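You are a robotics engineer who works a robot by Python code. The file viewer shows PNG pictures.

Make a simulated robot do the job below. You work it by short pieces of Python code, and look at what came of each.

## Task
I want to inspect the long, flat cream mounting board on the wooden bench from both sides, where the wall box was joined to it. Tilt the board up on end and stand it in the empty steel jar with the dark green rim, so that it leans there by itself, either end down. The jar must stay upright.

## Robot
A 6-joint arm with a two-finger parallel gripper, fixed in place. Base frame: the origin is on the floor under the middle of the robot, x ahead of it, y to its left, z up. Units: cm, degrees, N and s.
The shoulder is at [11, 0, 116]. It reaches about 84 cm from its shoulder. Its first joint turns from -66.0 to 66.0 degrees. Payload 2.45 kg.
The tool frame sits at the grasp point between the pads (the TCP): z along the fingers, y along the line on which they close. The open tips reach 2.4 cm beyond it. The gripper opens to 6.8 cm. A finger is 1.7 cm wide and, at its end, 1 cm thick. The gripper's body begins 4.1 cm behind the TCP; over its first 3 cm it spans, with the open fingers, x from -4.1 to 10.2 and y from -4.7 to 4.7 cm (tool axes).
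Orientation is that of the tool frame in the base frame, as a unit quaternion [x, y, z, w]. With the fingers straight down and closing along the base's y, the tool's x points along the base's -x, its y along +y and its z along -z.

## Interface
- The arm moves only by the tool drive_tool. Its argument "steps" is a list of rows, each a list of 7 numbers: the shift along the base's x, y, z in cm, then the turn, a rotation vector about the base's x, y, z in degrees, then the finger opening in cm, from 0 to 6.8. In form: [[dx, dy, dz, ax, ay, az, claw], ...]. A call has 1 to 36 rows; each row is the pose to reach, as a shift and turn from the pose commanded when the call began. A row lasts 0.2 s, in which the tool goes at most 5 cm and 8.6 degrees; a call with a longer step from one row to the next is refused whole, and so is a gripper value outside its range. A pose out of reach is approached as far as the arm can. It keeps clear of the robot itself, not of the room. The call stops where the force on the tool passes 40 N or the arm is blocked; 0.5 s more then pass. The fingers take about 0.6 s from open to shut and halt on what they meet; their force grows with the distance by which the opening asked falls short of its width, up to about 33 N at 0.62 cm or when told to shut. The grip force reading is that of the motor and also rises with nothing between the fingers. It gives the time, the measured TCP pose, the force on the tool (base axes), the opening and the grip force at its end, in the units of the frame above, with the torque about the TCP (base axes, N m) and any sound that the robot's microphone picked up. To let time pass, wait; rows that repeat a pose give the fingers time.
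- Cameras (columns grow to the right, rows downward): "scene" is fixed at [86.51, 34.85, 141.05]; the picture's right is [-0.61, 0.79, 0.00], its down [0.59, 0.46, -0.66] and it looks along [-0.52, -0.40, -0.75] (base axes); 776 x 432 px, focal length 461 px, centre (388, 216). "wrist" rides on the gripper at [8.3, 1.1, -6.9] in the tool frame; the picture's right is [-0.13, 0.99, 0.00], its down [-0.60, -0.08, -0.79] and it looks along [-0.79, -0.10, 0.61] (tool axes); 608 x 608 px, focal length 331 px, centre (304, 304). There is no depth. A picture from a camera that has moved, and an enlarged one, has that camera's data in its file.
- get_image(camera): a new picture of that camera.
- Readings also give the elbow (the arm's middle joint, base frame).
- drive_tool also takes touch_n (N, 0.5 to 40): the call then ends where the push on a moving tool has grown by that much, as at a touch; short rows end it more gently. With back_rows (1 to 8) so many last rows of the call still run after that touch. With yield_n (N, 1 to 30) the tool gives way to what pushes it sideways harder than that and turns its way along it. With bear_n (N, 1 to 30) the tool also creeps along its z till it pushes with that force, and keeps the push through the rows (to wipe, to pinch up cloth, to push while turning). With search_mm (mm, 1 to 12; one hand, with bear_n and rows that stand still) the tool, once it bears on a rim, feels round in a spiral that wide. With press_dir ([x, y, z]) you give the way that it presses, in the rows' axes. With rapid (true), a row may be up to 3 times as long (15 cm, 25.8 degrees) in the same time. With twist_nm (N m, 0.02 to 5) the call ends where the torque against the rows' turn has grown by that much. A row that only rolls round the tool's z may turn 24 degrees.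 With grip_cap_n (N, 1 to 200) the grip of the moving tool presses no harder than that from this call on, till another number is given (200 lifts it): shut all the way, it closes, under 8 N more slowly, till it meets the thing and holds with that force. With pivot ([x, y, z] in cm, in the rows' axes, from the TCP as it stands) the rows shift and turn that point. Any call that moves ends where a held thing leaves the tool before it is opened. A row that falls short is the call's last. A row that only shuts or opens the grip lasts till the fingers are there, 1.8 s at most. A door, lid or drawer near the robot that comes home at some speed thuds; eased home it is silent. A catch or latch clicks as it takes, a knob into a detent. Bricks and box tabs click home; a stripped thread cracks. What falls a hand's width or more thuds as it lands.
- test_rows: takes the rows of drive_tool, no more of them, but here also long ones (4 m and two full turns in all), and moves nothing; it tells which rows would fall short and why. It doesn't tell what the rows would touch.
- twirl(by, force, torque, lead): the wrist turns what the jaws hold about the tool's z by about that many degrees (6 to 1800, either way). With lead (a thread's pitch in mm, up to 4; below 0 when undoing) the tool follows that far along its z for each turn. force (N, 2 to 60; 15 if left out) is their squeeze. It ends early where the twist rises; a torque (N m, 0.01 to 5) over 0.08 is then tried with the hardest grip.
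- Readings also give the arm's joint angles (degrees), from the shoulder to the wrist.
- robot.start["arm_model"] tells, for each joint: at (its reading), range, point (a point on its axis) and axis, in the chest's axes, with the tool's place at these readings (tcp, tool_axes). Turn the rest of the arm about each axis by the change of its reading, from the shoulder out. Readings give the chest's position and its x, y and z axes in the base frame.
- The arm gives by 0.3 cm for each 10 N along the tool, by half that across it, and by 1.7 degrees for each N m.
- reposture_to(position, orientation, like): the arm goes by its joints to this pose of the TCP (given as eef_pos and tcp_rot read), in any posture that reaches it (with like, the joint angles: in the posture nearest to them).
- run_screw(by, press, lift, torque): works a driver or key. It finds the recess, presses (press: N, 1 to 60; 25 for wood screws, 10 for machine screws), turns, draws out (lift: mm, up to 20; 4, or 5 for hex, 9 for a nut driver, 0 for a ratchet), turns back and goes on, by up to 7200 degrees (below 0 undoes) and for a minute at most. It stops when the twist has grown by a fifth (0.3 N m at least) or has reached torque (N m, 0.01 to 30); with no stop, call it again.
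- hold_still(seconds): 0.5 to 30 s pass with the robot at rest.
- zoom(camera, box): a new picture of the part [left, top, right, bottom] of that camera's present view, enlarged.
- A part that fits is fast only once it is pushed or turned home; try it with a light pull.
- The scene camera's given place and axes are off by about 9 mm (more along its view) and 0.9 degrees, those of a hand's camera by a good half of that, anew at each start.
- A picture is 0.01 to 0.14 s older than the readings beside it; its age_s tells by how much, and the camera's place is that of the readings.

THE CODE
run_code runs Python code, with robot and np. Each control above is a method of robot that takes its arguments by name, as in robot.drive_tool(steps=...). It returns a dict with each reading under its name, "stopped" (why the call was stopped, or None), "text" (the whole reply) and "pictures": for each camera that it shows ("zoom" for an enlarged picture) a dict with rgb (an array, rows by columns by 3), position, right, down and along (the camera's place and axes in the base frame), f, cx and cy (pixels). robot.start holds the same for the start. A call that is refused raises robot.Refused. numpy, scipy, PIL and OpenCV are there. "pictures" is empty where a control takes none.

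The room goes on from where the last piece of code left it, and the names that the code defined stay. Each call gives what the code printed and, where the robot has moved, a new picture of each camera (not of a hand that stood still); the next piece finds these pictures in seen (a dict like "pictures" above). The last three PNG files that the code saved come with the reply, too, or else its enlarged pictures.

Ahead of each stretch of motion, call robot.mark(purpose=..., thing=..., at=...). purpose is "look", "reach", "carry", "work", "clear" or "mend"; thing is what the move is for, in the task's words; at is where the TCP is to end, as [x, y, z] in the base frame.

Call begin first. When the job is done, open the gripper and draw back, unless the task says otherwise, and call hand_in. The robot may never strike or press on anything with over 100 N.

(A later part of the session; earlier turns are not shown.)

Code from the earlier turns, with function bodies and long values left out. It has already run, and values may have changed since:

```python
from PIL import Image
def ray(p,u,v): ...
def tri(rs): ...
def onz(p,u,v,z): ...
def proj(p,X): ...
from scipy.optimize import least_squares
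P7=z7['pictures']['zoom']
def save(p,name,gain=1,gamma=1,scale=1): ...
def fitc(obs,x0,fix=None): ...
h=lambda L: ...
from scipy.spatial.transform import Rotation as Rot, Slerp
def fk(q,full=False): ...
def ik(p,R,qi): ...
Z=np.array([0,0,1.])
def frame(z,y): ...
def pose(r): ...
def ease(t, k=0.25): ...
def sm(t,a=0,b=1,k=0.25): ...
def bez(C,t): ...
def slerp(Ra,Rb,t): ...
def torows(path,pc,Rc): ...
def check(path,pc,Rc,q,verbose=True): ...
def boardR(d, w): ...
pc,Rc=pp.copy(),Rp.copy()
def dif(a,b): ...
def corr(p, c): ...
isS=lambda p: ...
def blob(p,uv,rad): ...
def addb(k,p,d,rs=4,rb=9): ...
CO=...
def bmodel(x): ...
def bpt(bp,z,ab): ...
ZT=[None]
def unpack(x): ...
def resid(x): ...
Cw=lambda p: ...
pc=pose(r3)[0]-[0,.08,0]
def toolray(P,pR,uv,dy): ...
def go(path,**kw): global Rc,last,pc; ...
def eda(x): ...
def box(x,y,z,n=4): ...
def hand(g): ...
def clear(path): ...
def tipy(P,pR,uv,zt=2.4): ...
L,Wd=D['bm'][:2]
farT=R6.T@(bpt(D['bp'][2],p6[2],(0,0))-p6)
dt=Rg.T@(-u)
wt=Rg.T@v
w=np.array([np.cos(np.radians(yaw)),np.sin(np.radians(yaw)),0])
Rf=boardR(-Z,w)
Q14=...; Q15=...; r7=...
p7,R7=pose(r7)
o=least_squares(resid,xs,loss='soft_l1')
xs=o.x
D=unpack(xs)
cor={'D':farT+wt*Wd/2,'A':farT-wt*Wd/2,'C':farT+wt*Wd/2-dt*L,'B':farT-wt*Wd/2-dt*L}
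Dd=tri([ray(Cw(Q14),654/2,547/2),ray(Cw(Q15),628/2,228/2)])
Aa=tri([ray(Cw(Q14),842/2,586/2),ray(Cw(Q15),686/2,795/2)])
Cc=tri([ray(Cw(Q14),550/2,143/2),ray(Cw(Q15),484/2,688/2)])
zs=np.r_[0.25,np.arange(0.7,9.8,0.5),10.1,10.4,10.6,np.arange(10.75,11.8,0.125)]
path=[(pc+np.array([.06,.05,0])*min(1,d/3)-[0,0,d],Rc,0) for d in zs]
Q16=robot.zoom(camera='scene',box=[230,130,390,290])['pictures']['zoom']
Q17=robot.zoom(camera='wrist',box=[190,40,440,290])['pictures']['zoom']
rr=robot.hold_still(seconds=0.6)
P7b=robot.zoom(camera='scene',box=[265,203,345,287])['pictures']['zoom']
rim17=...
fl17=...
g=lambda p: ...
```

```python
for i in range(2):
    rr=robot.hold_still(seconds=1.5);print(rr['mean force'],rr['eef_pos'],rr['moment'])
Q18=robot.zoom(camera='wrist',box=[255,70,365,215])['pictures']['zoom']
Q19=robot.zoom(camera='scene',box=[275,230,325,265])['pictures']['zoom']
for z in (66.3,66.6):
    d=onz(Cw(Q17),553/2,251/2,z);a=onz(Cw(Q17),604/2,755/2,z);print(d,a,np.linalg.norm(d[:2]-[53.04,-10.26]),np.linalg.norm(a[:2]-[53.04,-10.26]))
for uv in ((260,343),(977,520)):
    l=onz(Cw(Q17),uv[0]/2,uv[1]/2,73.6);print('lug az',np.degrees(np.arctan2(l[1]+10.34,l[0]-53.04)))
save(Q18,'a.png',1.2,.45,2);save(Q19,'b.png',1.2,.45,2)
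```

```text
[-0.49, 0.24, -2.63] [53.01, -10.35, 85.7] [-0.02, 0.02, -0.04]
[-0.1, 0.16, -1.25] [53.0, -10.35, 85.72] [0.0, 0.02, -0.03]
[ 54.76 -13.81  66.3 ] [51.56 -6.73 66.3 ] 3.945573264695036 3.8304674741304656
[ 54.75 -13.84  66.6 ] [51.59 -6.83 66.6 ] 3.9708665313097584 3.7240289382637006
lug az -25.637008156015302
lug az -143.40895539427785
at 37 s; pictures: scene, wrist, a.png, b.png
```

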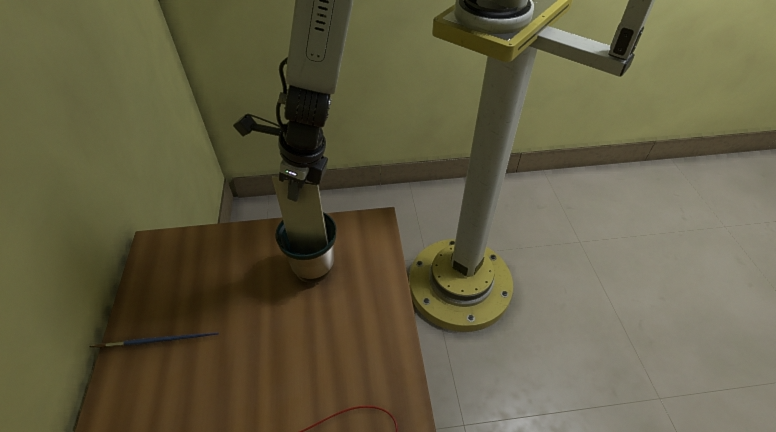

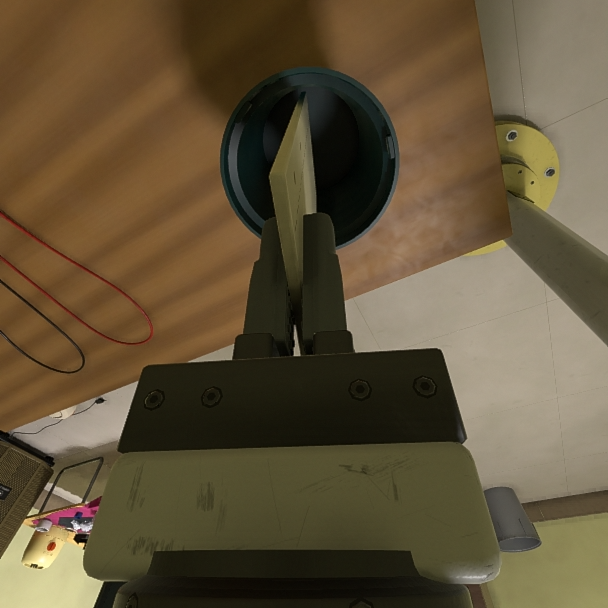

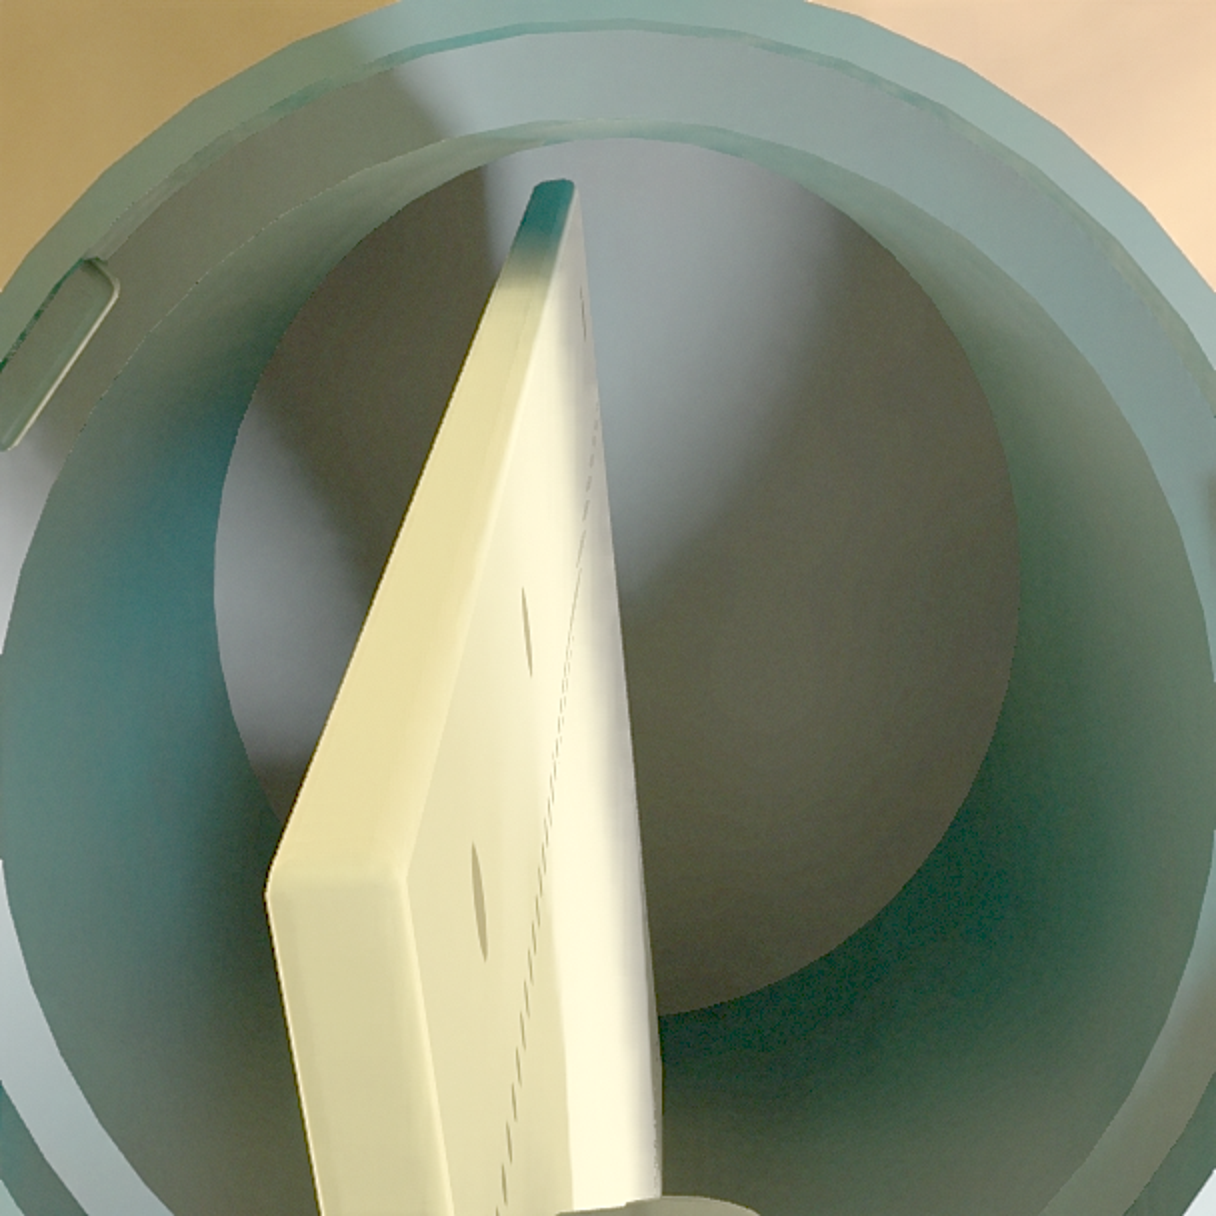

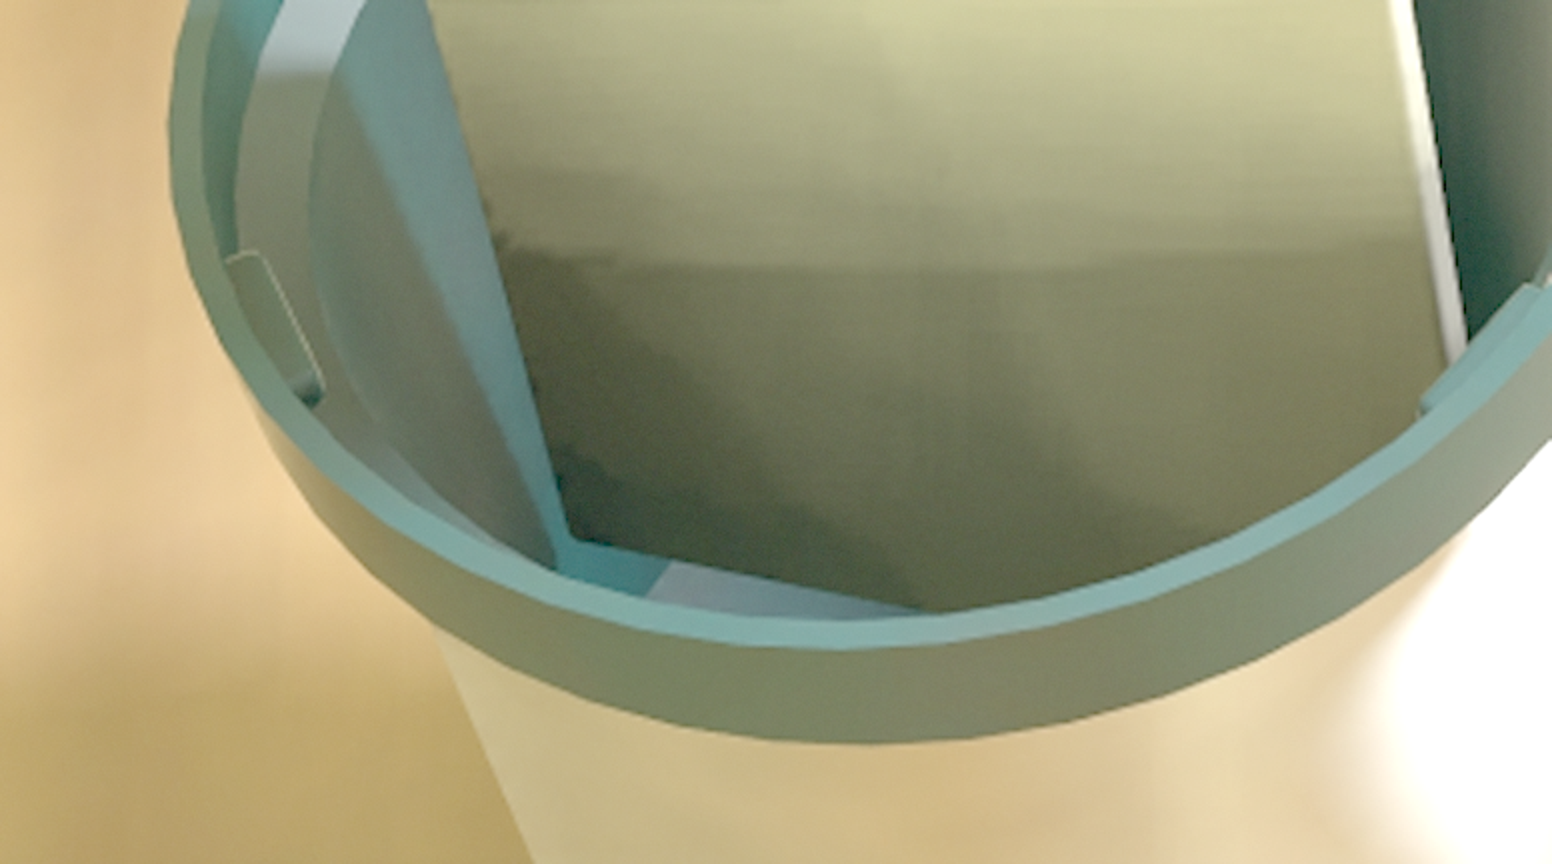

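```python
pc,_=pose(rr);Rc=Rf.copy();pw=pc.copy()
robot.mark(purpose='mend',thing='cream mounting board',at=[float(x) for x in pc+[0,0,.7]])
path=[(pc+[0,0,d],Rc,0) for d in (.05,.1,.15,.2,.25,.3,.36,.43,.5,.6,.7,.7,.7)]
r9=go(path)
P7c=robot.zoom(camera='scene',box=[265,203,345,287])['pictures']['zoom']
Q20=robot.zoom(camera='wrist',box=[190,40,440,290])['pictures']['zoom']
Image.fromarray(np.stack([g(P7),g(P7c),g(P7c)],-1)).resize((1552,864),Image.BICUBIC).save('a.png');save(Q20,'b.png',1.1,.45,2)
```

```text
time_s: 40.0
eef_pos: [53.17, -10.49, 86.26]
tcp_rot: [0.831, -0.541, 0.11, 0.072]
wrist_force: [0.5, -0.7, -0.4]
mean force: [0.38, -0.1, -0.38]
moment: [-0.01, 0.01, 0.0]
grip_width: 0.37
grasp_force: 33.2
joint angles: [8.8, 49.3, 0.0, 110.0, -46.3, 17.6, -78.8]
elbow: [36.33, -3.64, 134.34]
joints allow a turn about the tool's z of: [250.0, -90.0]
chest position: [10.98, -0.08, 116.04]
chest axes: [[1.0, 0.0, 0.0], [0.0, 1.0, 0.0], [0.0, 0.0, 1.0]]
stopped None cmd [ 53.   -10.35  86.42] err [ 0.17 -0.14 -0.16] [-0.11 -0.01 -0.13]
at 40 s; pictures: scene, wrist, a.png, b.png
```

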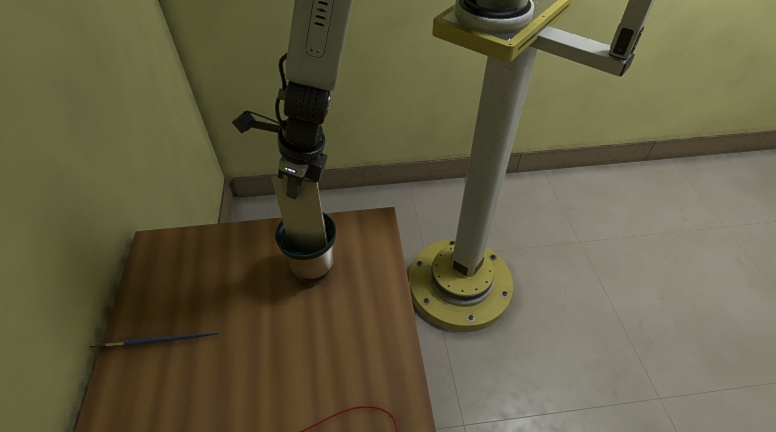

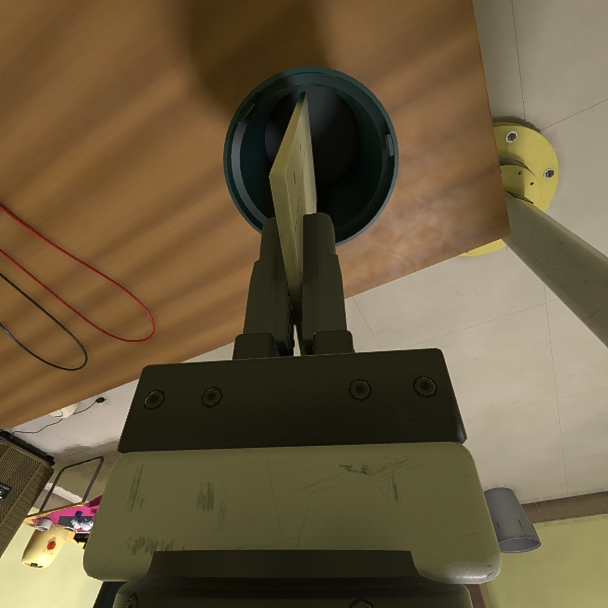

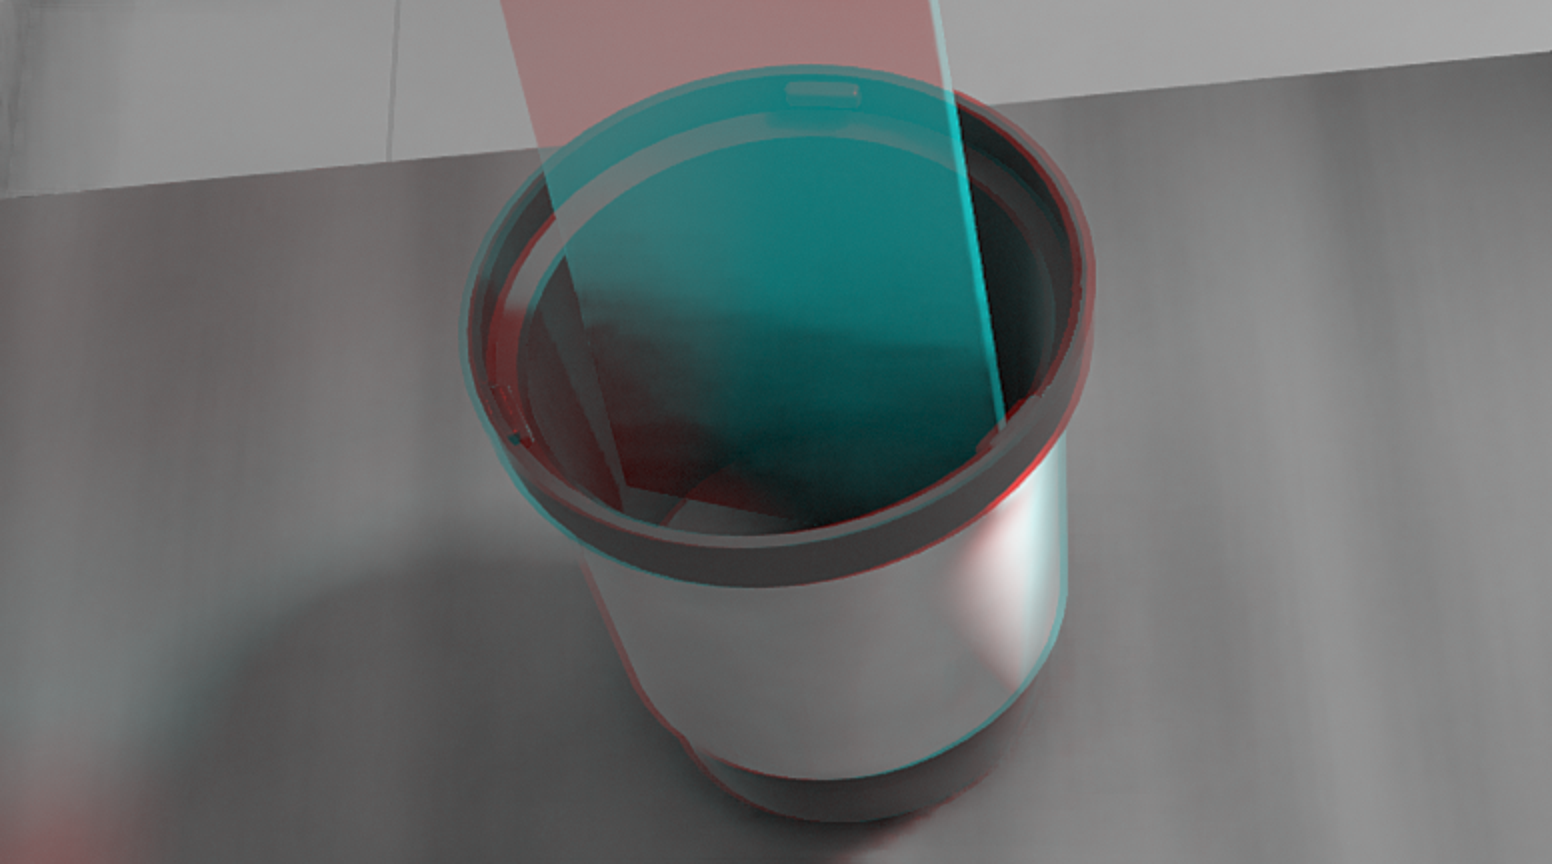

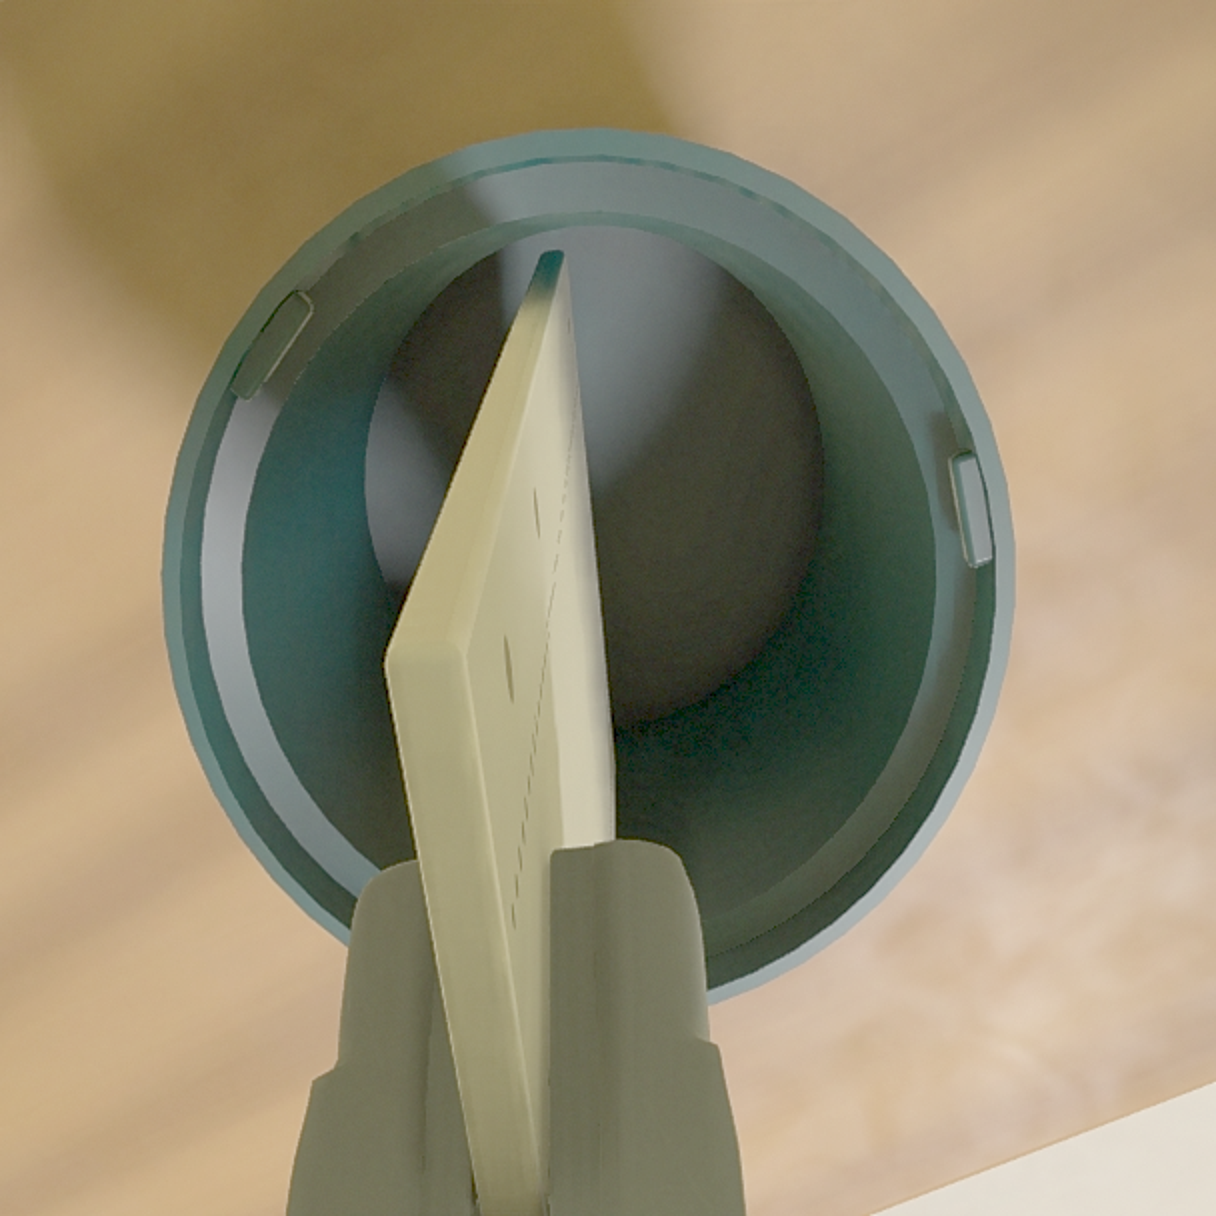

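```python
rim20=h([(162,580),(187,430),(265,280),(410,167),(595,128),(770,171),(905,282),(990,430),(1015,575),(985,750),(895,890),(800,965),(712,1002),(345,945),(245,850),(182,720)])
fl20=h([(365,480),(385,372),(450,280),(530,236),(605,225),(700,251),(780,325),(825,470),(800,595),(730,680),(620,727),(385,585)])
cr=fitc([(Cw(Q20),rim20)],[53,-10,73],lambda x:[*x,5.63]);cf=fitc([(Cw(Q20),fl20)],[53,-10,64],lambda x:[*x,4.1]);print(cr,cf)
d=onz(Cw(Q20),553/2,251/2,66.95);mid=d-w*Wd/2;n=np.cross(Z,w)
off=mid[:2]-cf[0][:2];print(mid,off,off@n[:2],off@w[:2])
sh=-n*np.clip(off@n[:2],-.3,.3)
Rt=Rot.from_rotvec([0,0,np.radians(-19)]).as_matrix()@Rf
path=[(pc+sh*float(sm(t,0,.5))-[0,0,.2*float(sm(t,.6,1))],slerp(Rf,Rt,float(ease(t))),0) for t in np.arange(1,8)/7]
path+=[(pc+sh-[0,0,dz],Rt,0) for dz in np.arange(.3,2.85,.1)];print(len(path))
robot.mark(purpose='mend',thing='cream mounting board',at=[float(x) for x in pc+sh-[0,0,2.5]])
r10=go(path,touch_n=2.0)
P7d=robot.zoom(camera='scene',box=[265,203,345,287])['pictures']['zoom']
Q21=robot.zoom(camera='wrist',box=[190,40,440,290])['pictures']['zoom']
save(P7d,'a.png',1.1,.45,2);save(Q21,'b.png',1.1,.45,2)
```

```text
(array([ 52.97, -10.36,  73.82,   5.63]), np.float64(0.04541413580618325)) (array([ 52.96, -10.33,  64.71,   4.1 ]), np.float64(0.03285395787385692))
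[ 53.16 -10.27  66.95] [0.19 0.06] 0.20036944661845335 0.020969474370597662
33
time_s: 42.6
eef_pos: [52.97, -10.5, 85.98]
tcp_rot: [0.731, -0.67, 0.095, 0.086]
wrist_force: [0.0, 0.3, 0.5]
moment: [0.0, -0.02, -0.03]
grip_width: 0.37
grasp_force: 33.3
joint angles: [8.4, 50.8, 0.0, 107.1, -38.9, 23.3, -67.3]
elbow: [37.04, -3.81, 134.07]
joints allow a turn about the tool's z of: [240.0, -100.0]
chest position: [10.98, -0.08, 116.04]
chest axes: [[1.0, 0.0, 0.0], [0.0, 1.0, 0.0], [0.0, 0.0, 1.0]]
stopped in row 10: the force on the tool changed by as much as was asked; the commanded pose now lies on the row's line, as far along as the tool got
stopped stopped in row 10: the force on the tool changed by as much as was asked; the commanded pose now lies on the row's line, as far along as the tool got cmd [ 52.97 -10.5   85.98] err [0. 0. 0.] [0. 0. 0.]
at 43 s; pictures: scene, wrist, a.png, b.png
```

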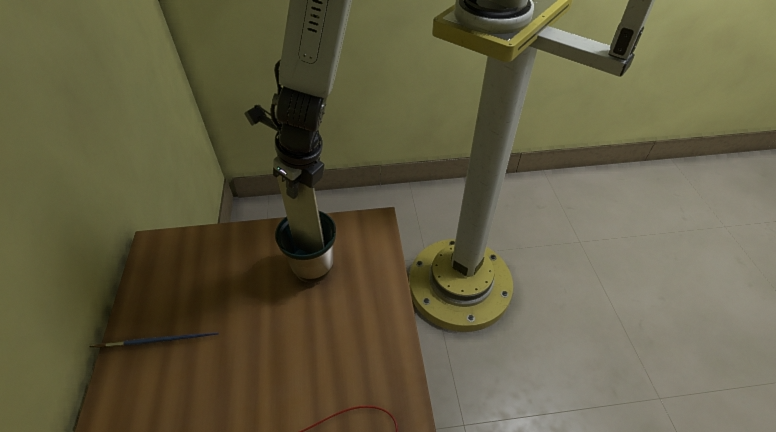

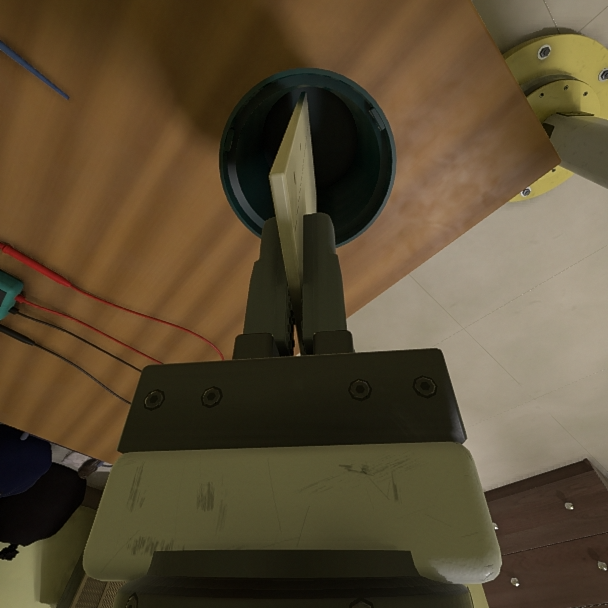

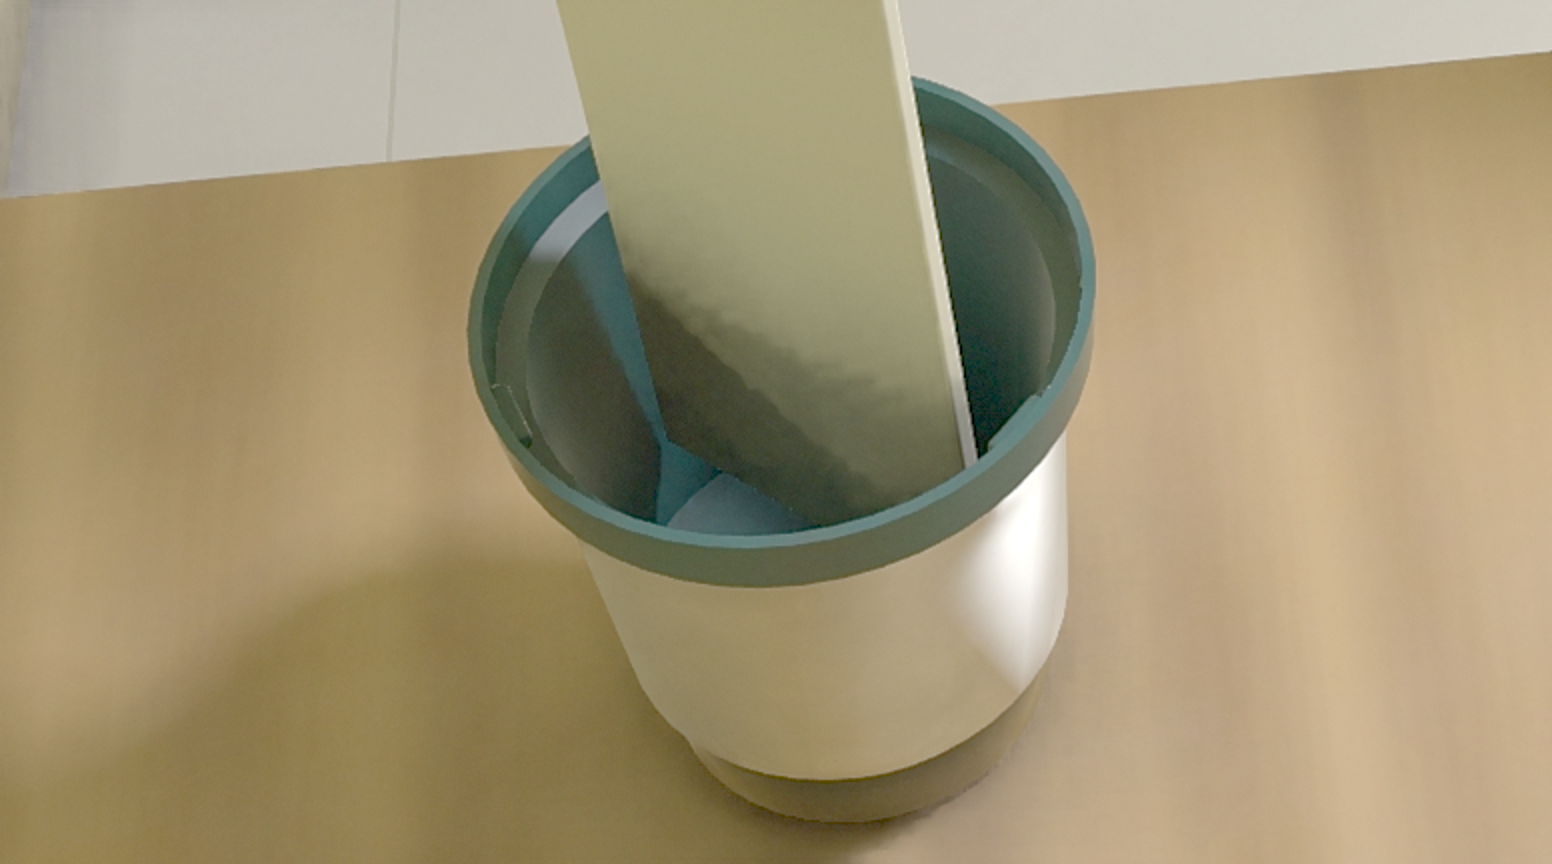

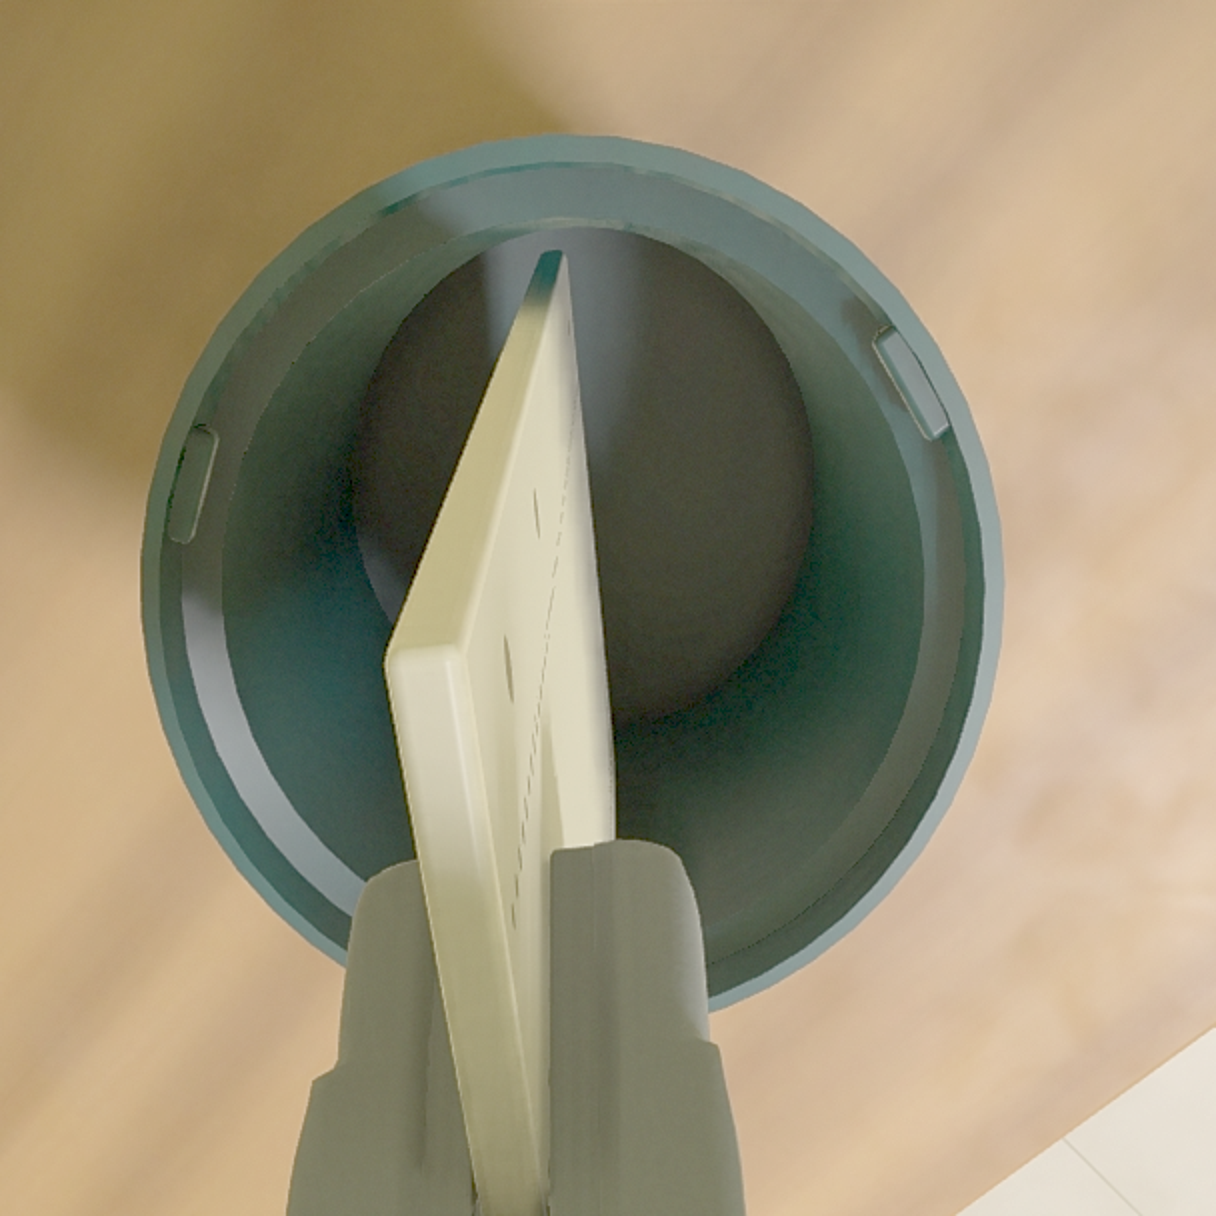

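```python
rr=robot.hold_still(seconds=1.0);print(rr['mean force'],rr['eef_pos'],rr['moment'])
rim21=h([(140,590),(165,440),(245,290),(390,173),(575,134),(750,176),(890,287),(977,435),(1003,580),(972,760),(880,900),(790,972),(712,1009),(340,960),(228,860),(162,730)])
fl21=h([(354,480),(375,372),(440,281),(520,237),(595,226),(690,252),(770,328),(815,470),(790,598),(720,685),(620,728),(377,595)])
cr=fitc([(Cw(Q21),rim21)],[53,-10,73],lambda x:[*x,5.63]);cf=fitc([(Cw(Q21),fl21)],[53,-10,64],lambda x:[*x,4.1]);print(cr,cf)
p10,R10=pose(rr);w2=Rt@wt;n2=np.cross(Z,w2)
d=onz(Cw(Q21),553/2,251/2,66.7);mid=d-w2*Wd/2
off=mid[:2]-cf[0][:2];print(mid,off@n2[:2],off@w2[:2])
print(tri([ray(Cw(P7d),667/2,441/2),ray(Cw(Q21),545/2,253/2)]))
```

```text
[-0.12, 0.17, -0.28] [52.97, -10.5, 85.99] [0.04, 0.01, 0.02]
(array([ 53.  , -10.51,  73.67,   5.63]), np.float64(0.04436460527021158)) (array([ 52.99, -10.46,  64.45,   4.1 ]), np.float64(0.021839423090047383))
[ 53.02 -10.49  66.7 ] 0.022903659427233557 0.0364728194736628
(array([ 53.57, -14.46,  66.75]), [0.10186292499396415, 0.10186292499397777])
at 44 s; pictures: scene, wrist
```

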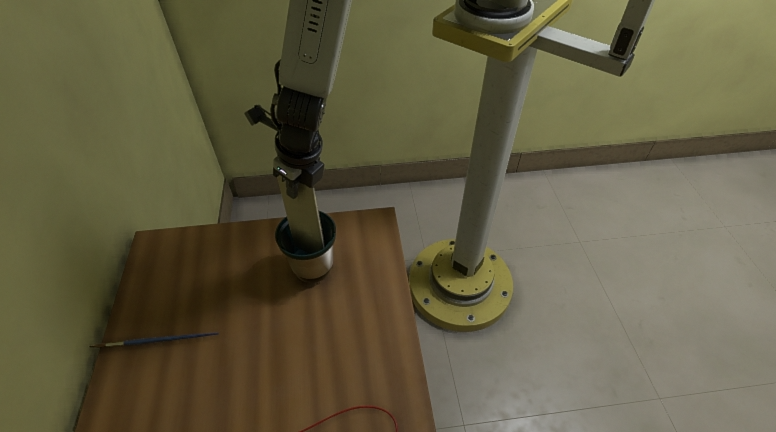

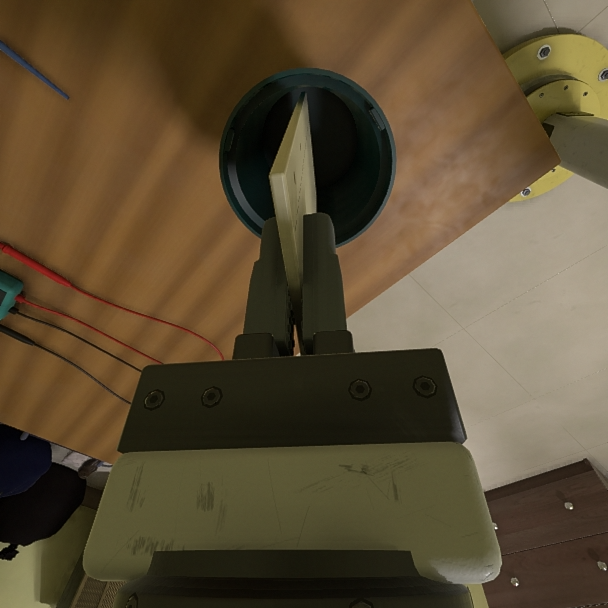

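```python
pc=p10.copy();Rc=Rt.copy()
robot.mark(purpose='carry',thing='cream mounting board',at=[float(x) for x in pc-[0,0,.5]])
path=[(pc-[0,0,dz],Rc,0) for dz in np.arange(.1,2.45,.1)]
r11=go(path,touch_n=5.0)
rr=robot.hold_still(seconds=.6);print(rr['mean force'],rr['eef_pos'],rr['moment'])
```

```text
time_s: 45.1
eef_pos: [52.87, -10.74, 85.79]
tcp_rot: [0.732, -0.67, 0.095, 0.086]
wrist_force: [0.2, 1.1, 0.0]
moment: [0.14, 0.02, 0.01]
grip_width: 0.37
grasp_force: 33.0
joint angles: [8.5, 50.9, 0.0, 107.0, -38.7, 23.2, -67.6]
elbow: [37.17, -4.0, 133.87]
joints allow a turn about the tool's z of: [240.0, -100.0]
chest position: [10.98, -0.08, 116.04]
chest axes: [[1.0, 0.0, 0.0], [0.0, 1.0, 0.0], [0.0, 0.0, 1.0]]
stopped in row 5: the force on the tool changed by as much as was asked; the commanded pose now lies on the row's line, as far along as the tool got
stopped stopped in row 5: the force on the tool changed by as much as was asked; the commanded pose now lies on the row's line, as far along as the tool got cmd [ 52.87 -10.74  85.79] err [0. 0. 0.] [0. 0. 0.]
[0.25, 0.84, 0.27] [52.88, -10.73, 85.75] [0.13, -0.06, -0.01]
at 46 s; pictures: scene, wrist
```

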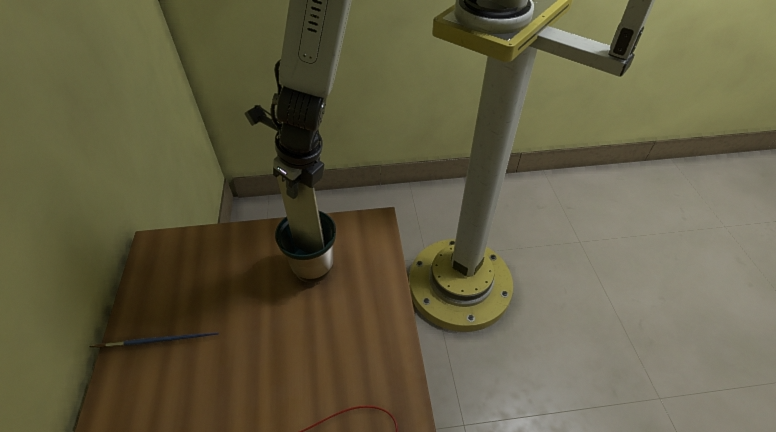

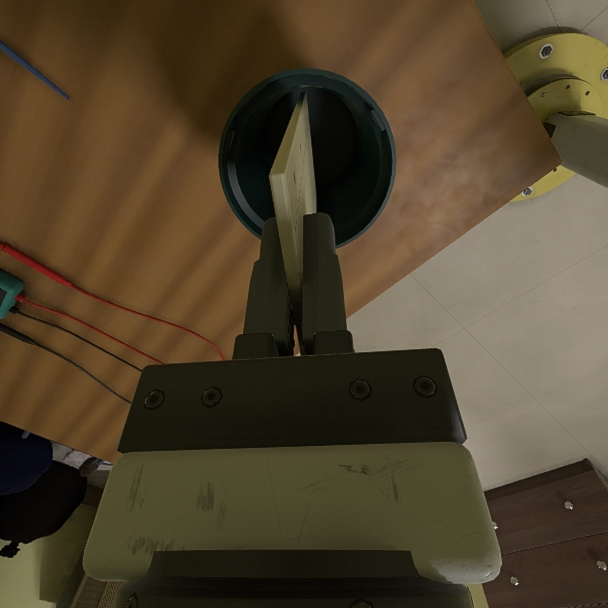

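```python
pc=pose(rr)[0];Rc=Rt.copy()
piv=pc+Rc@farT
N=12
path=[]
for t in np.arange(1,N+1)/N:
    R=Rot.from_rotvec(-w2*np.radians(16.5*float(ease(t,.3)))).as_matrix()@Rc
    path.append((piv+np.array([0,.1,0])*min(1,3*t)-R@farT,R,0))
check(path,pc,Rc,rr['joint angles'])
robot.mark(purpose='carry',thing='cream mounting board',at=[float(x) for x in path[-1][0]])
r12=go(path)
P7e=robot.zoom(camera='scene',box=[265,203,345,287])['pictures']['zoom']
Q22=robot.zoom(camera='wrist',box=[190,40,460,310])['pictures']['zoom']
Image.fromarray(np.stack([g(P7d),g(P7e),g(P7e)],-1)).resize((1552,864),Image.BICUBIC).save('a.png');save(Q22,'b.png',1.1,.45,2)
```

```text
0 [ 52.97 -10.7   85.75] [  8.  51.   0. 107. -39.  24. -67.] 0.0
3 [ 54.31 -10.5   85.7 ] [  7.  54.   0. 101. -32.  30. -74.] 0.0
6 [ 56.25 -10.33  85.45] [  6.  58.   0.  92. -26.  40. -81.] 0.0
9 [ 57.93 -10.19  85.06] [  6.  63.   0.  83. -23.  50. -85.] 0.0
11 [ 58.28 -10.16  84.96] [  6.  64.   0.  81. -23.  51. -86.] 0.0
max step 0.65444303356831 1.9642857142857149
time_s: 48.4
eef_pos: [58.23, -10.04, 85.15]
tcp_rot: [0.736, -0.648, 0.001, 0.193]
wrist_force: [-0.6, -0.5, 3.5]
moment: [-0.13, 0.18, 0.0]
grip_width: 0.37
grasp_force: 32.7
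joint angles: [5.5, 63.3, 0.0, 81.0, -23.2, 51.6, -85.6]
elbow: [40.6, -2.77, 127.56]
joints allow a turn about the tool's z of: [250.0, -80.0]
chest position: [10.98, -0.08, 116.04]
chest axes: [[1.0, 0.0, 0.0], [0.0, 1.0, 0.0], [0.0, 0.0, 1.0]]
stopped None cmd [ 58.28 -10.16  84.96] err [-0.05  0.12  0.19] [-0.21 -0.07  0.13]
at 48 s; pictures: scene, wrist, a.png, b.png
```

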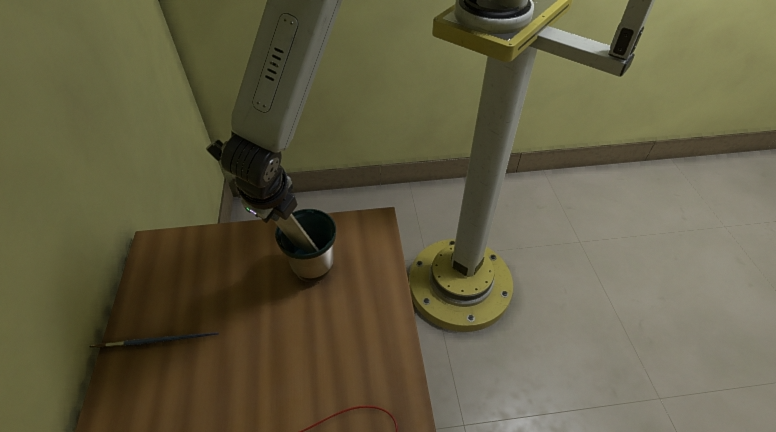

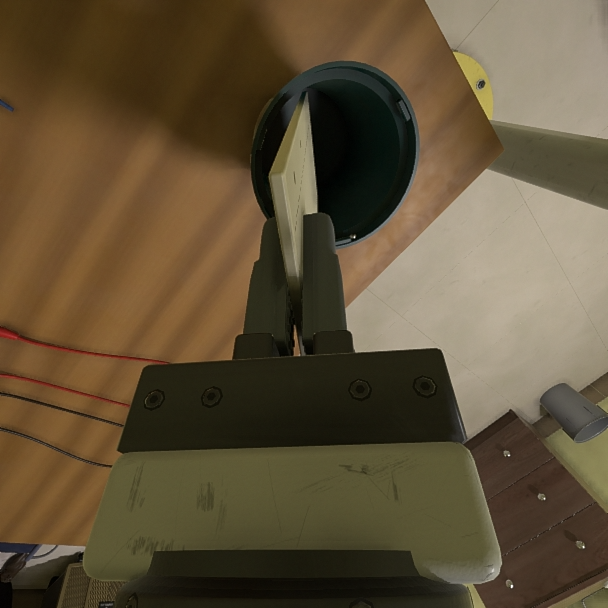

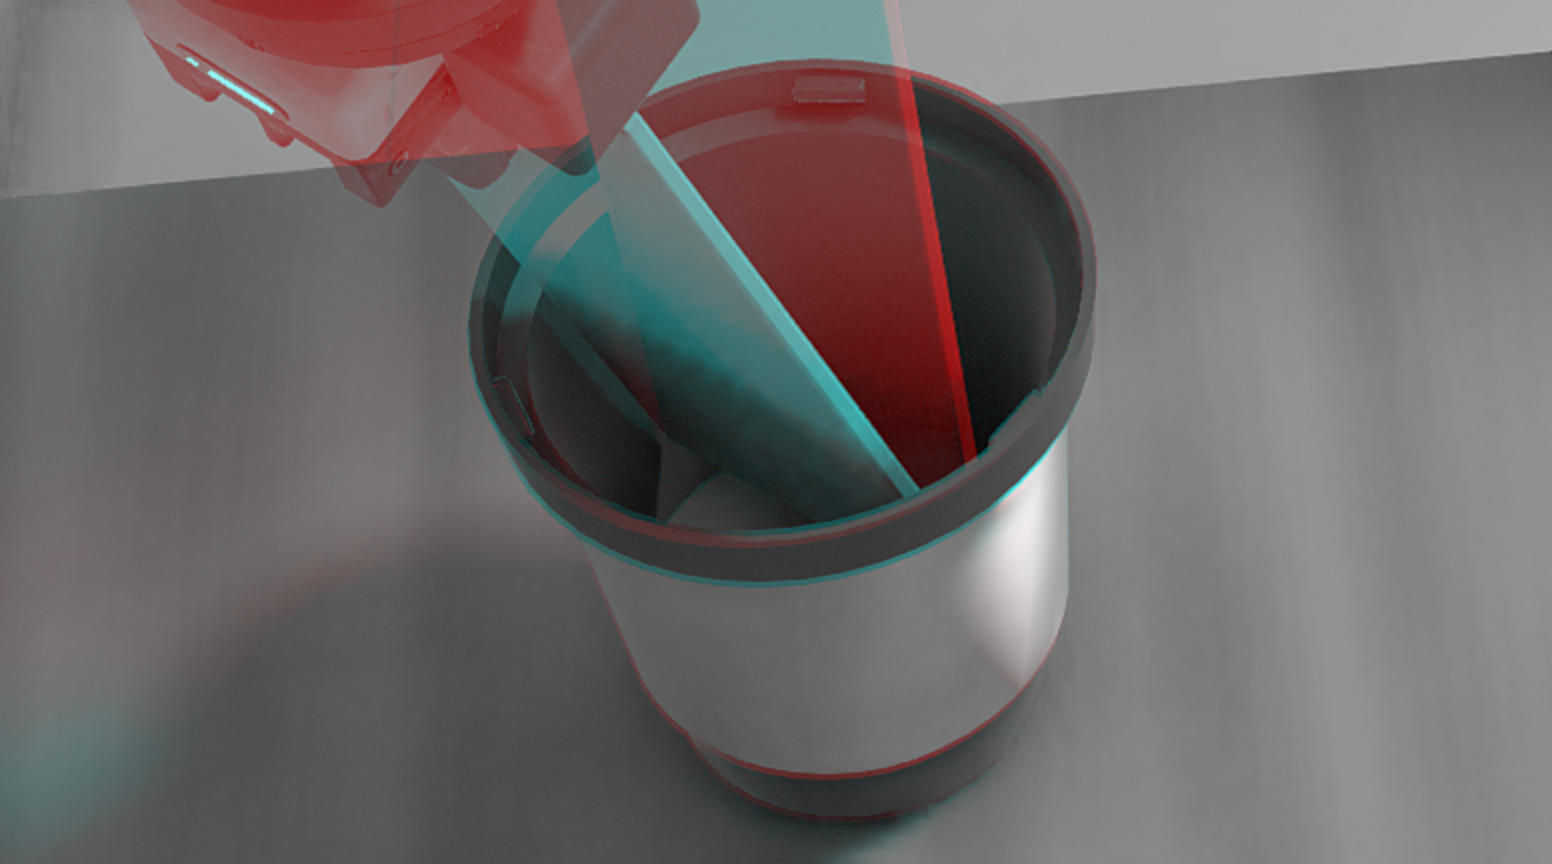

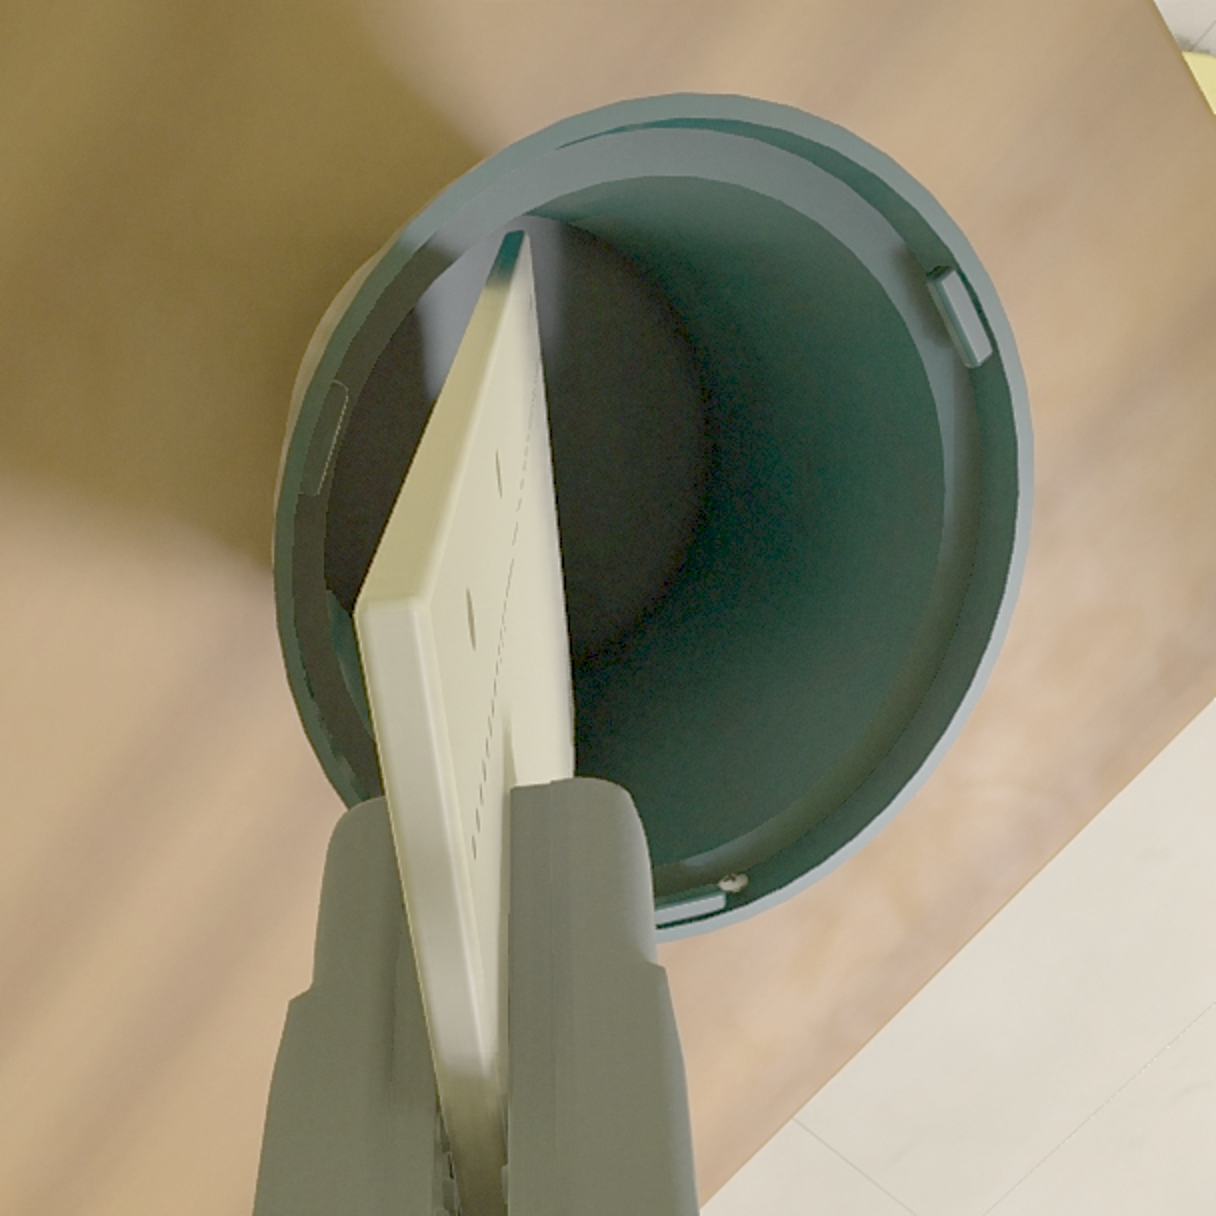

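```python
up=-(Rc@dt)
pr=pc+up*8+np.array([-2,0,6.])
robot.mark(purpose='clear',thing='cream mounting board',at=[float(x) for x in pr])
r13=go([(pc,Rc,gg) for gg in (1.2,1.6,2.0,2.5,3.0,3.6,4.2,4.8,5.4)])
P7f=robot.zoom(camera='scene',box=[265,203,345,287])['pictures']['zoom']
Q23=robot.zoom(camera='wrist',box=[160,40,460,340])['pictures']['zoom']
save(P7f,'a.png',1.1,.5,2);save(Q23,'b.png',1.1,.45,2)
```

```text
time_s: 51.8
eef_pos: [58.2, -9.98, 85.13]
tcp_rot: [0.736, -0.649, 0.001, 0.191]
wrist_force: [-0.3, -1.0, 0.2]
mean force: [0.01, -0.04, 0.26]
moment: [-0.02, -0.01, 0.0]
grip_width: 5.35
grasp_force: 0.2
joint angles: [5.6, 63.2, 0.0, 81.2, -23.0, 51.1, -85.8]
elbow: [40.28, -2.75, 127.52]
joints allow a turn about the tool's z of: [250.0, -80.0]
chest position: [10.98, -0.08, 116.04]
chest axes: [[1.0, 0.0, 0.0], [0.0, 1.0, 0.0], [0.0, 0.0, 1.0]]
stopped None cmd [ 58.28 -10.16  84.96] err [-0.08  0.18  0.17] [-0.04 -0.24  0.04]
at 52 s; pictures: scene, wrist, a.png, b.png
```

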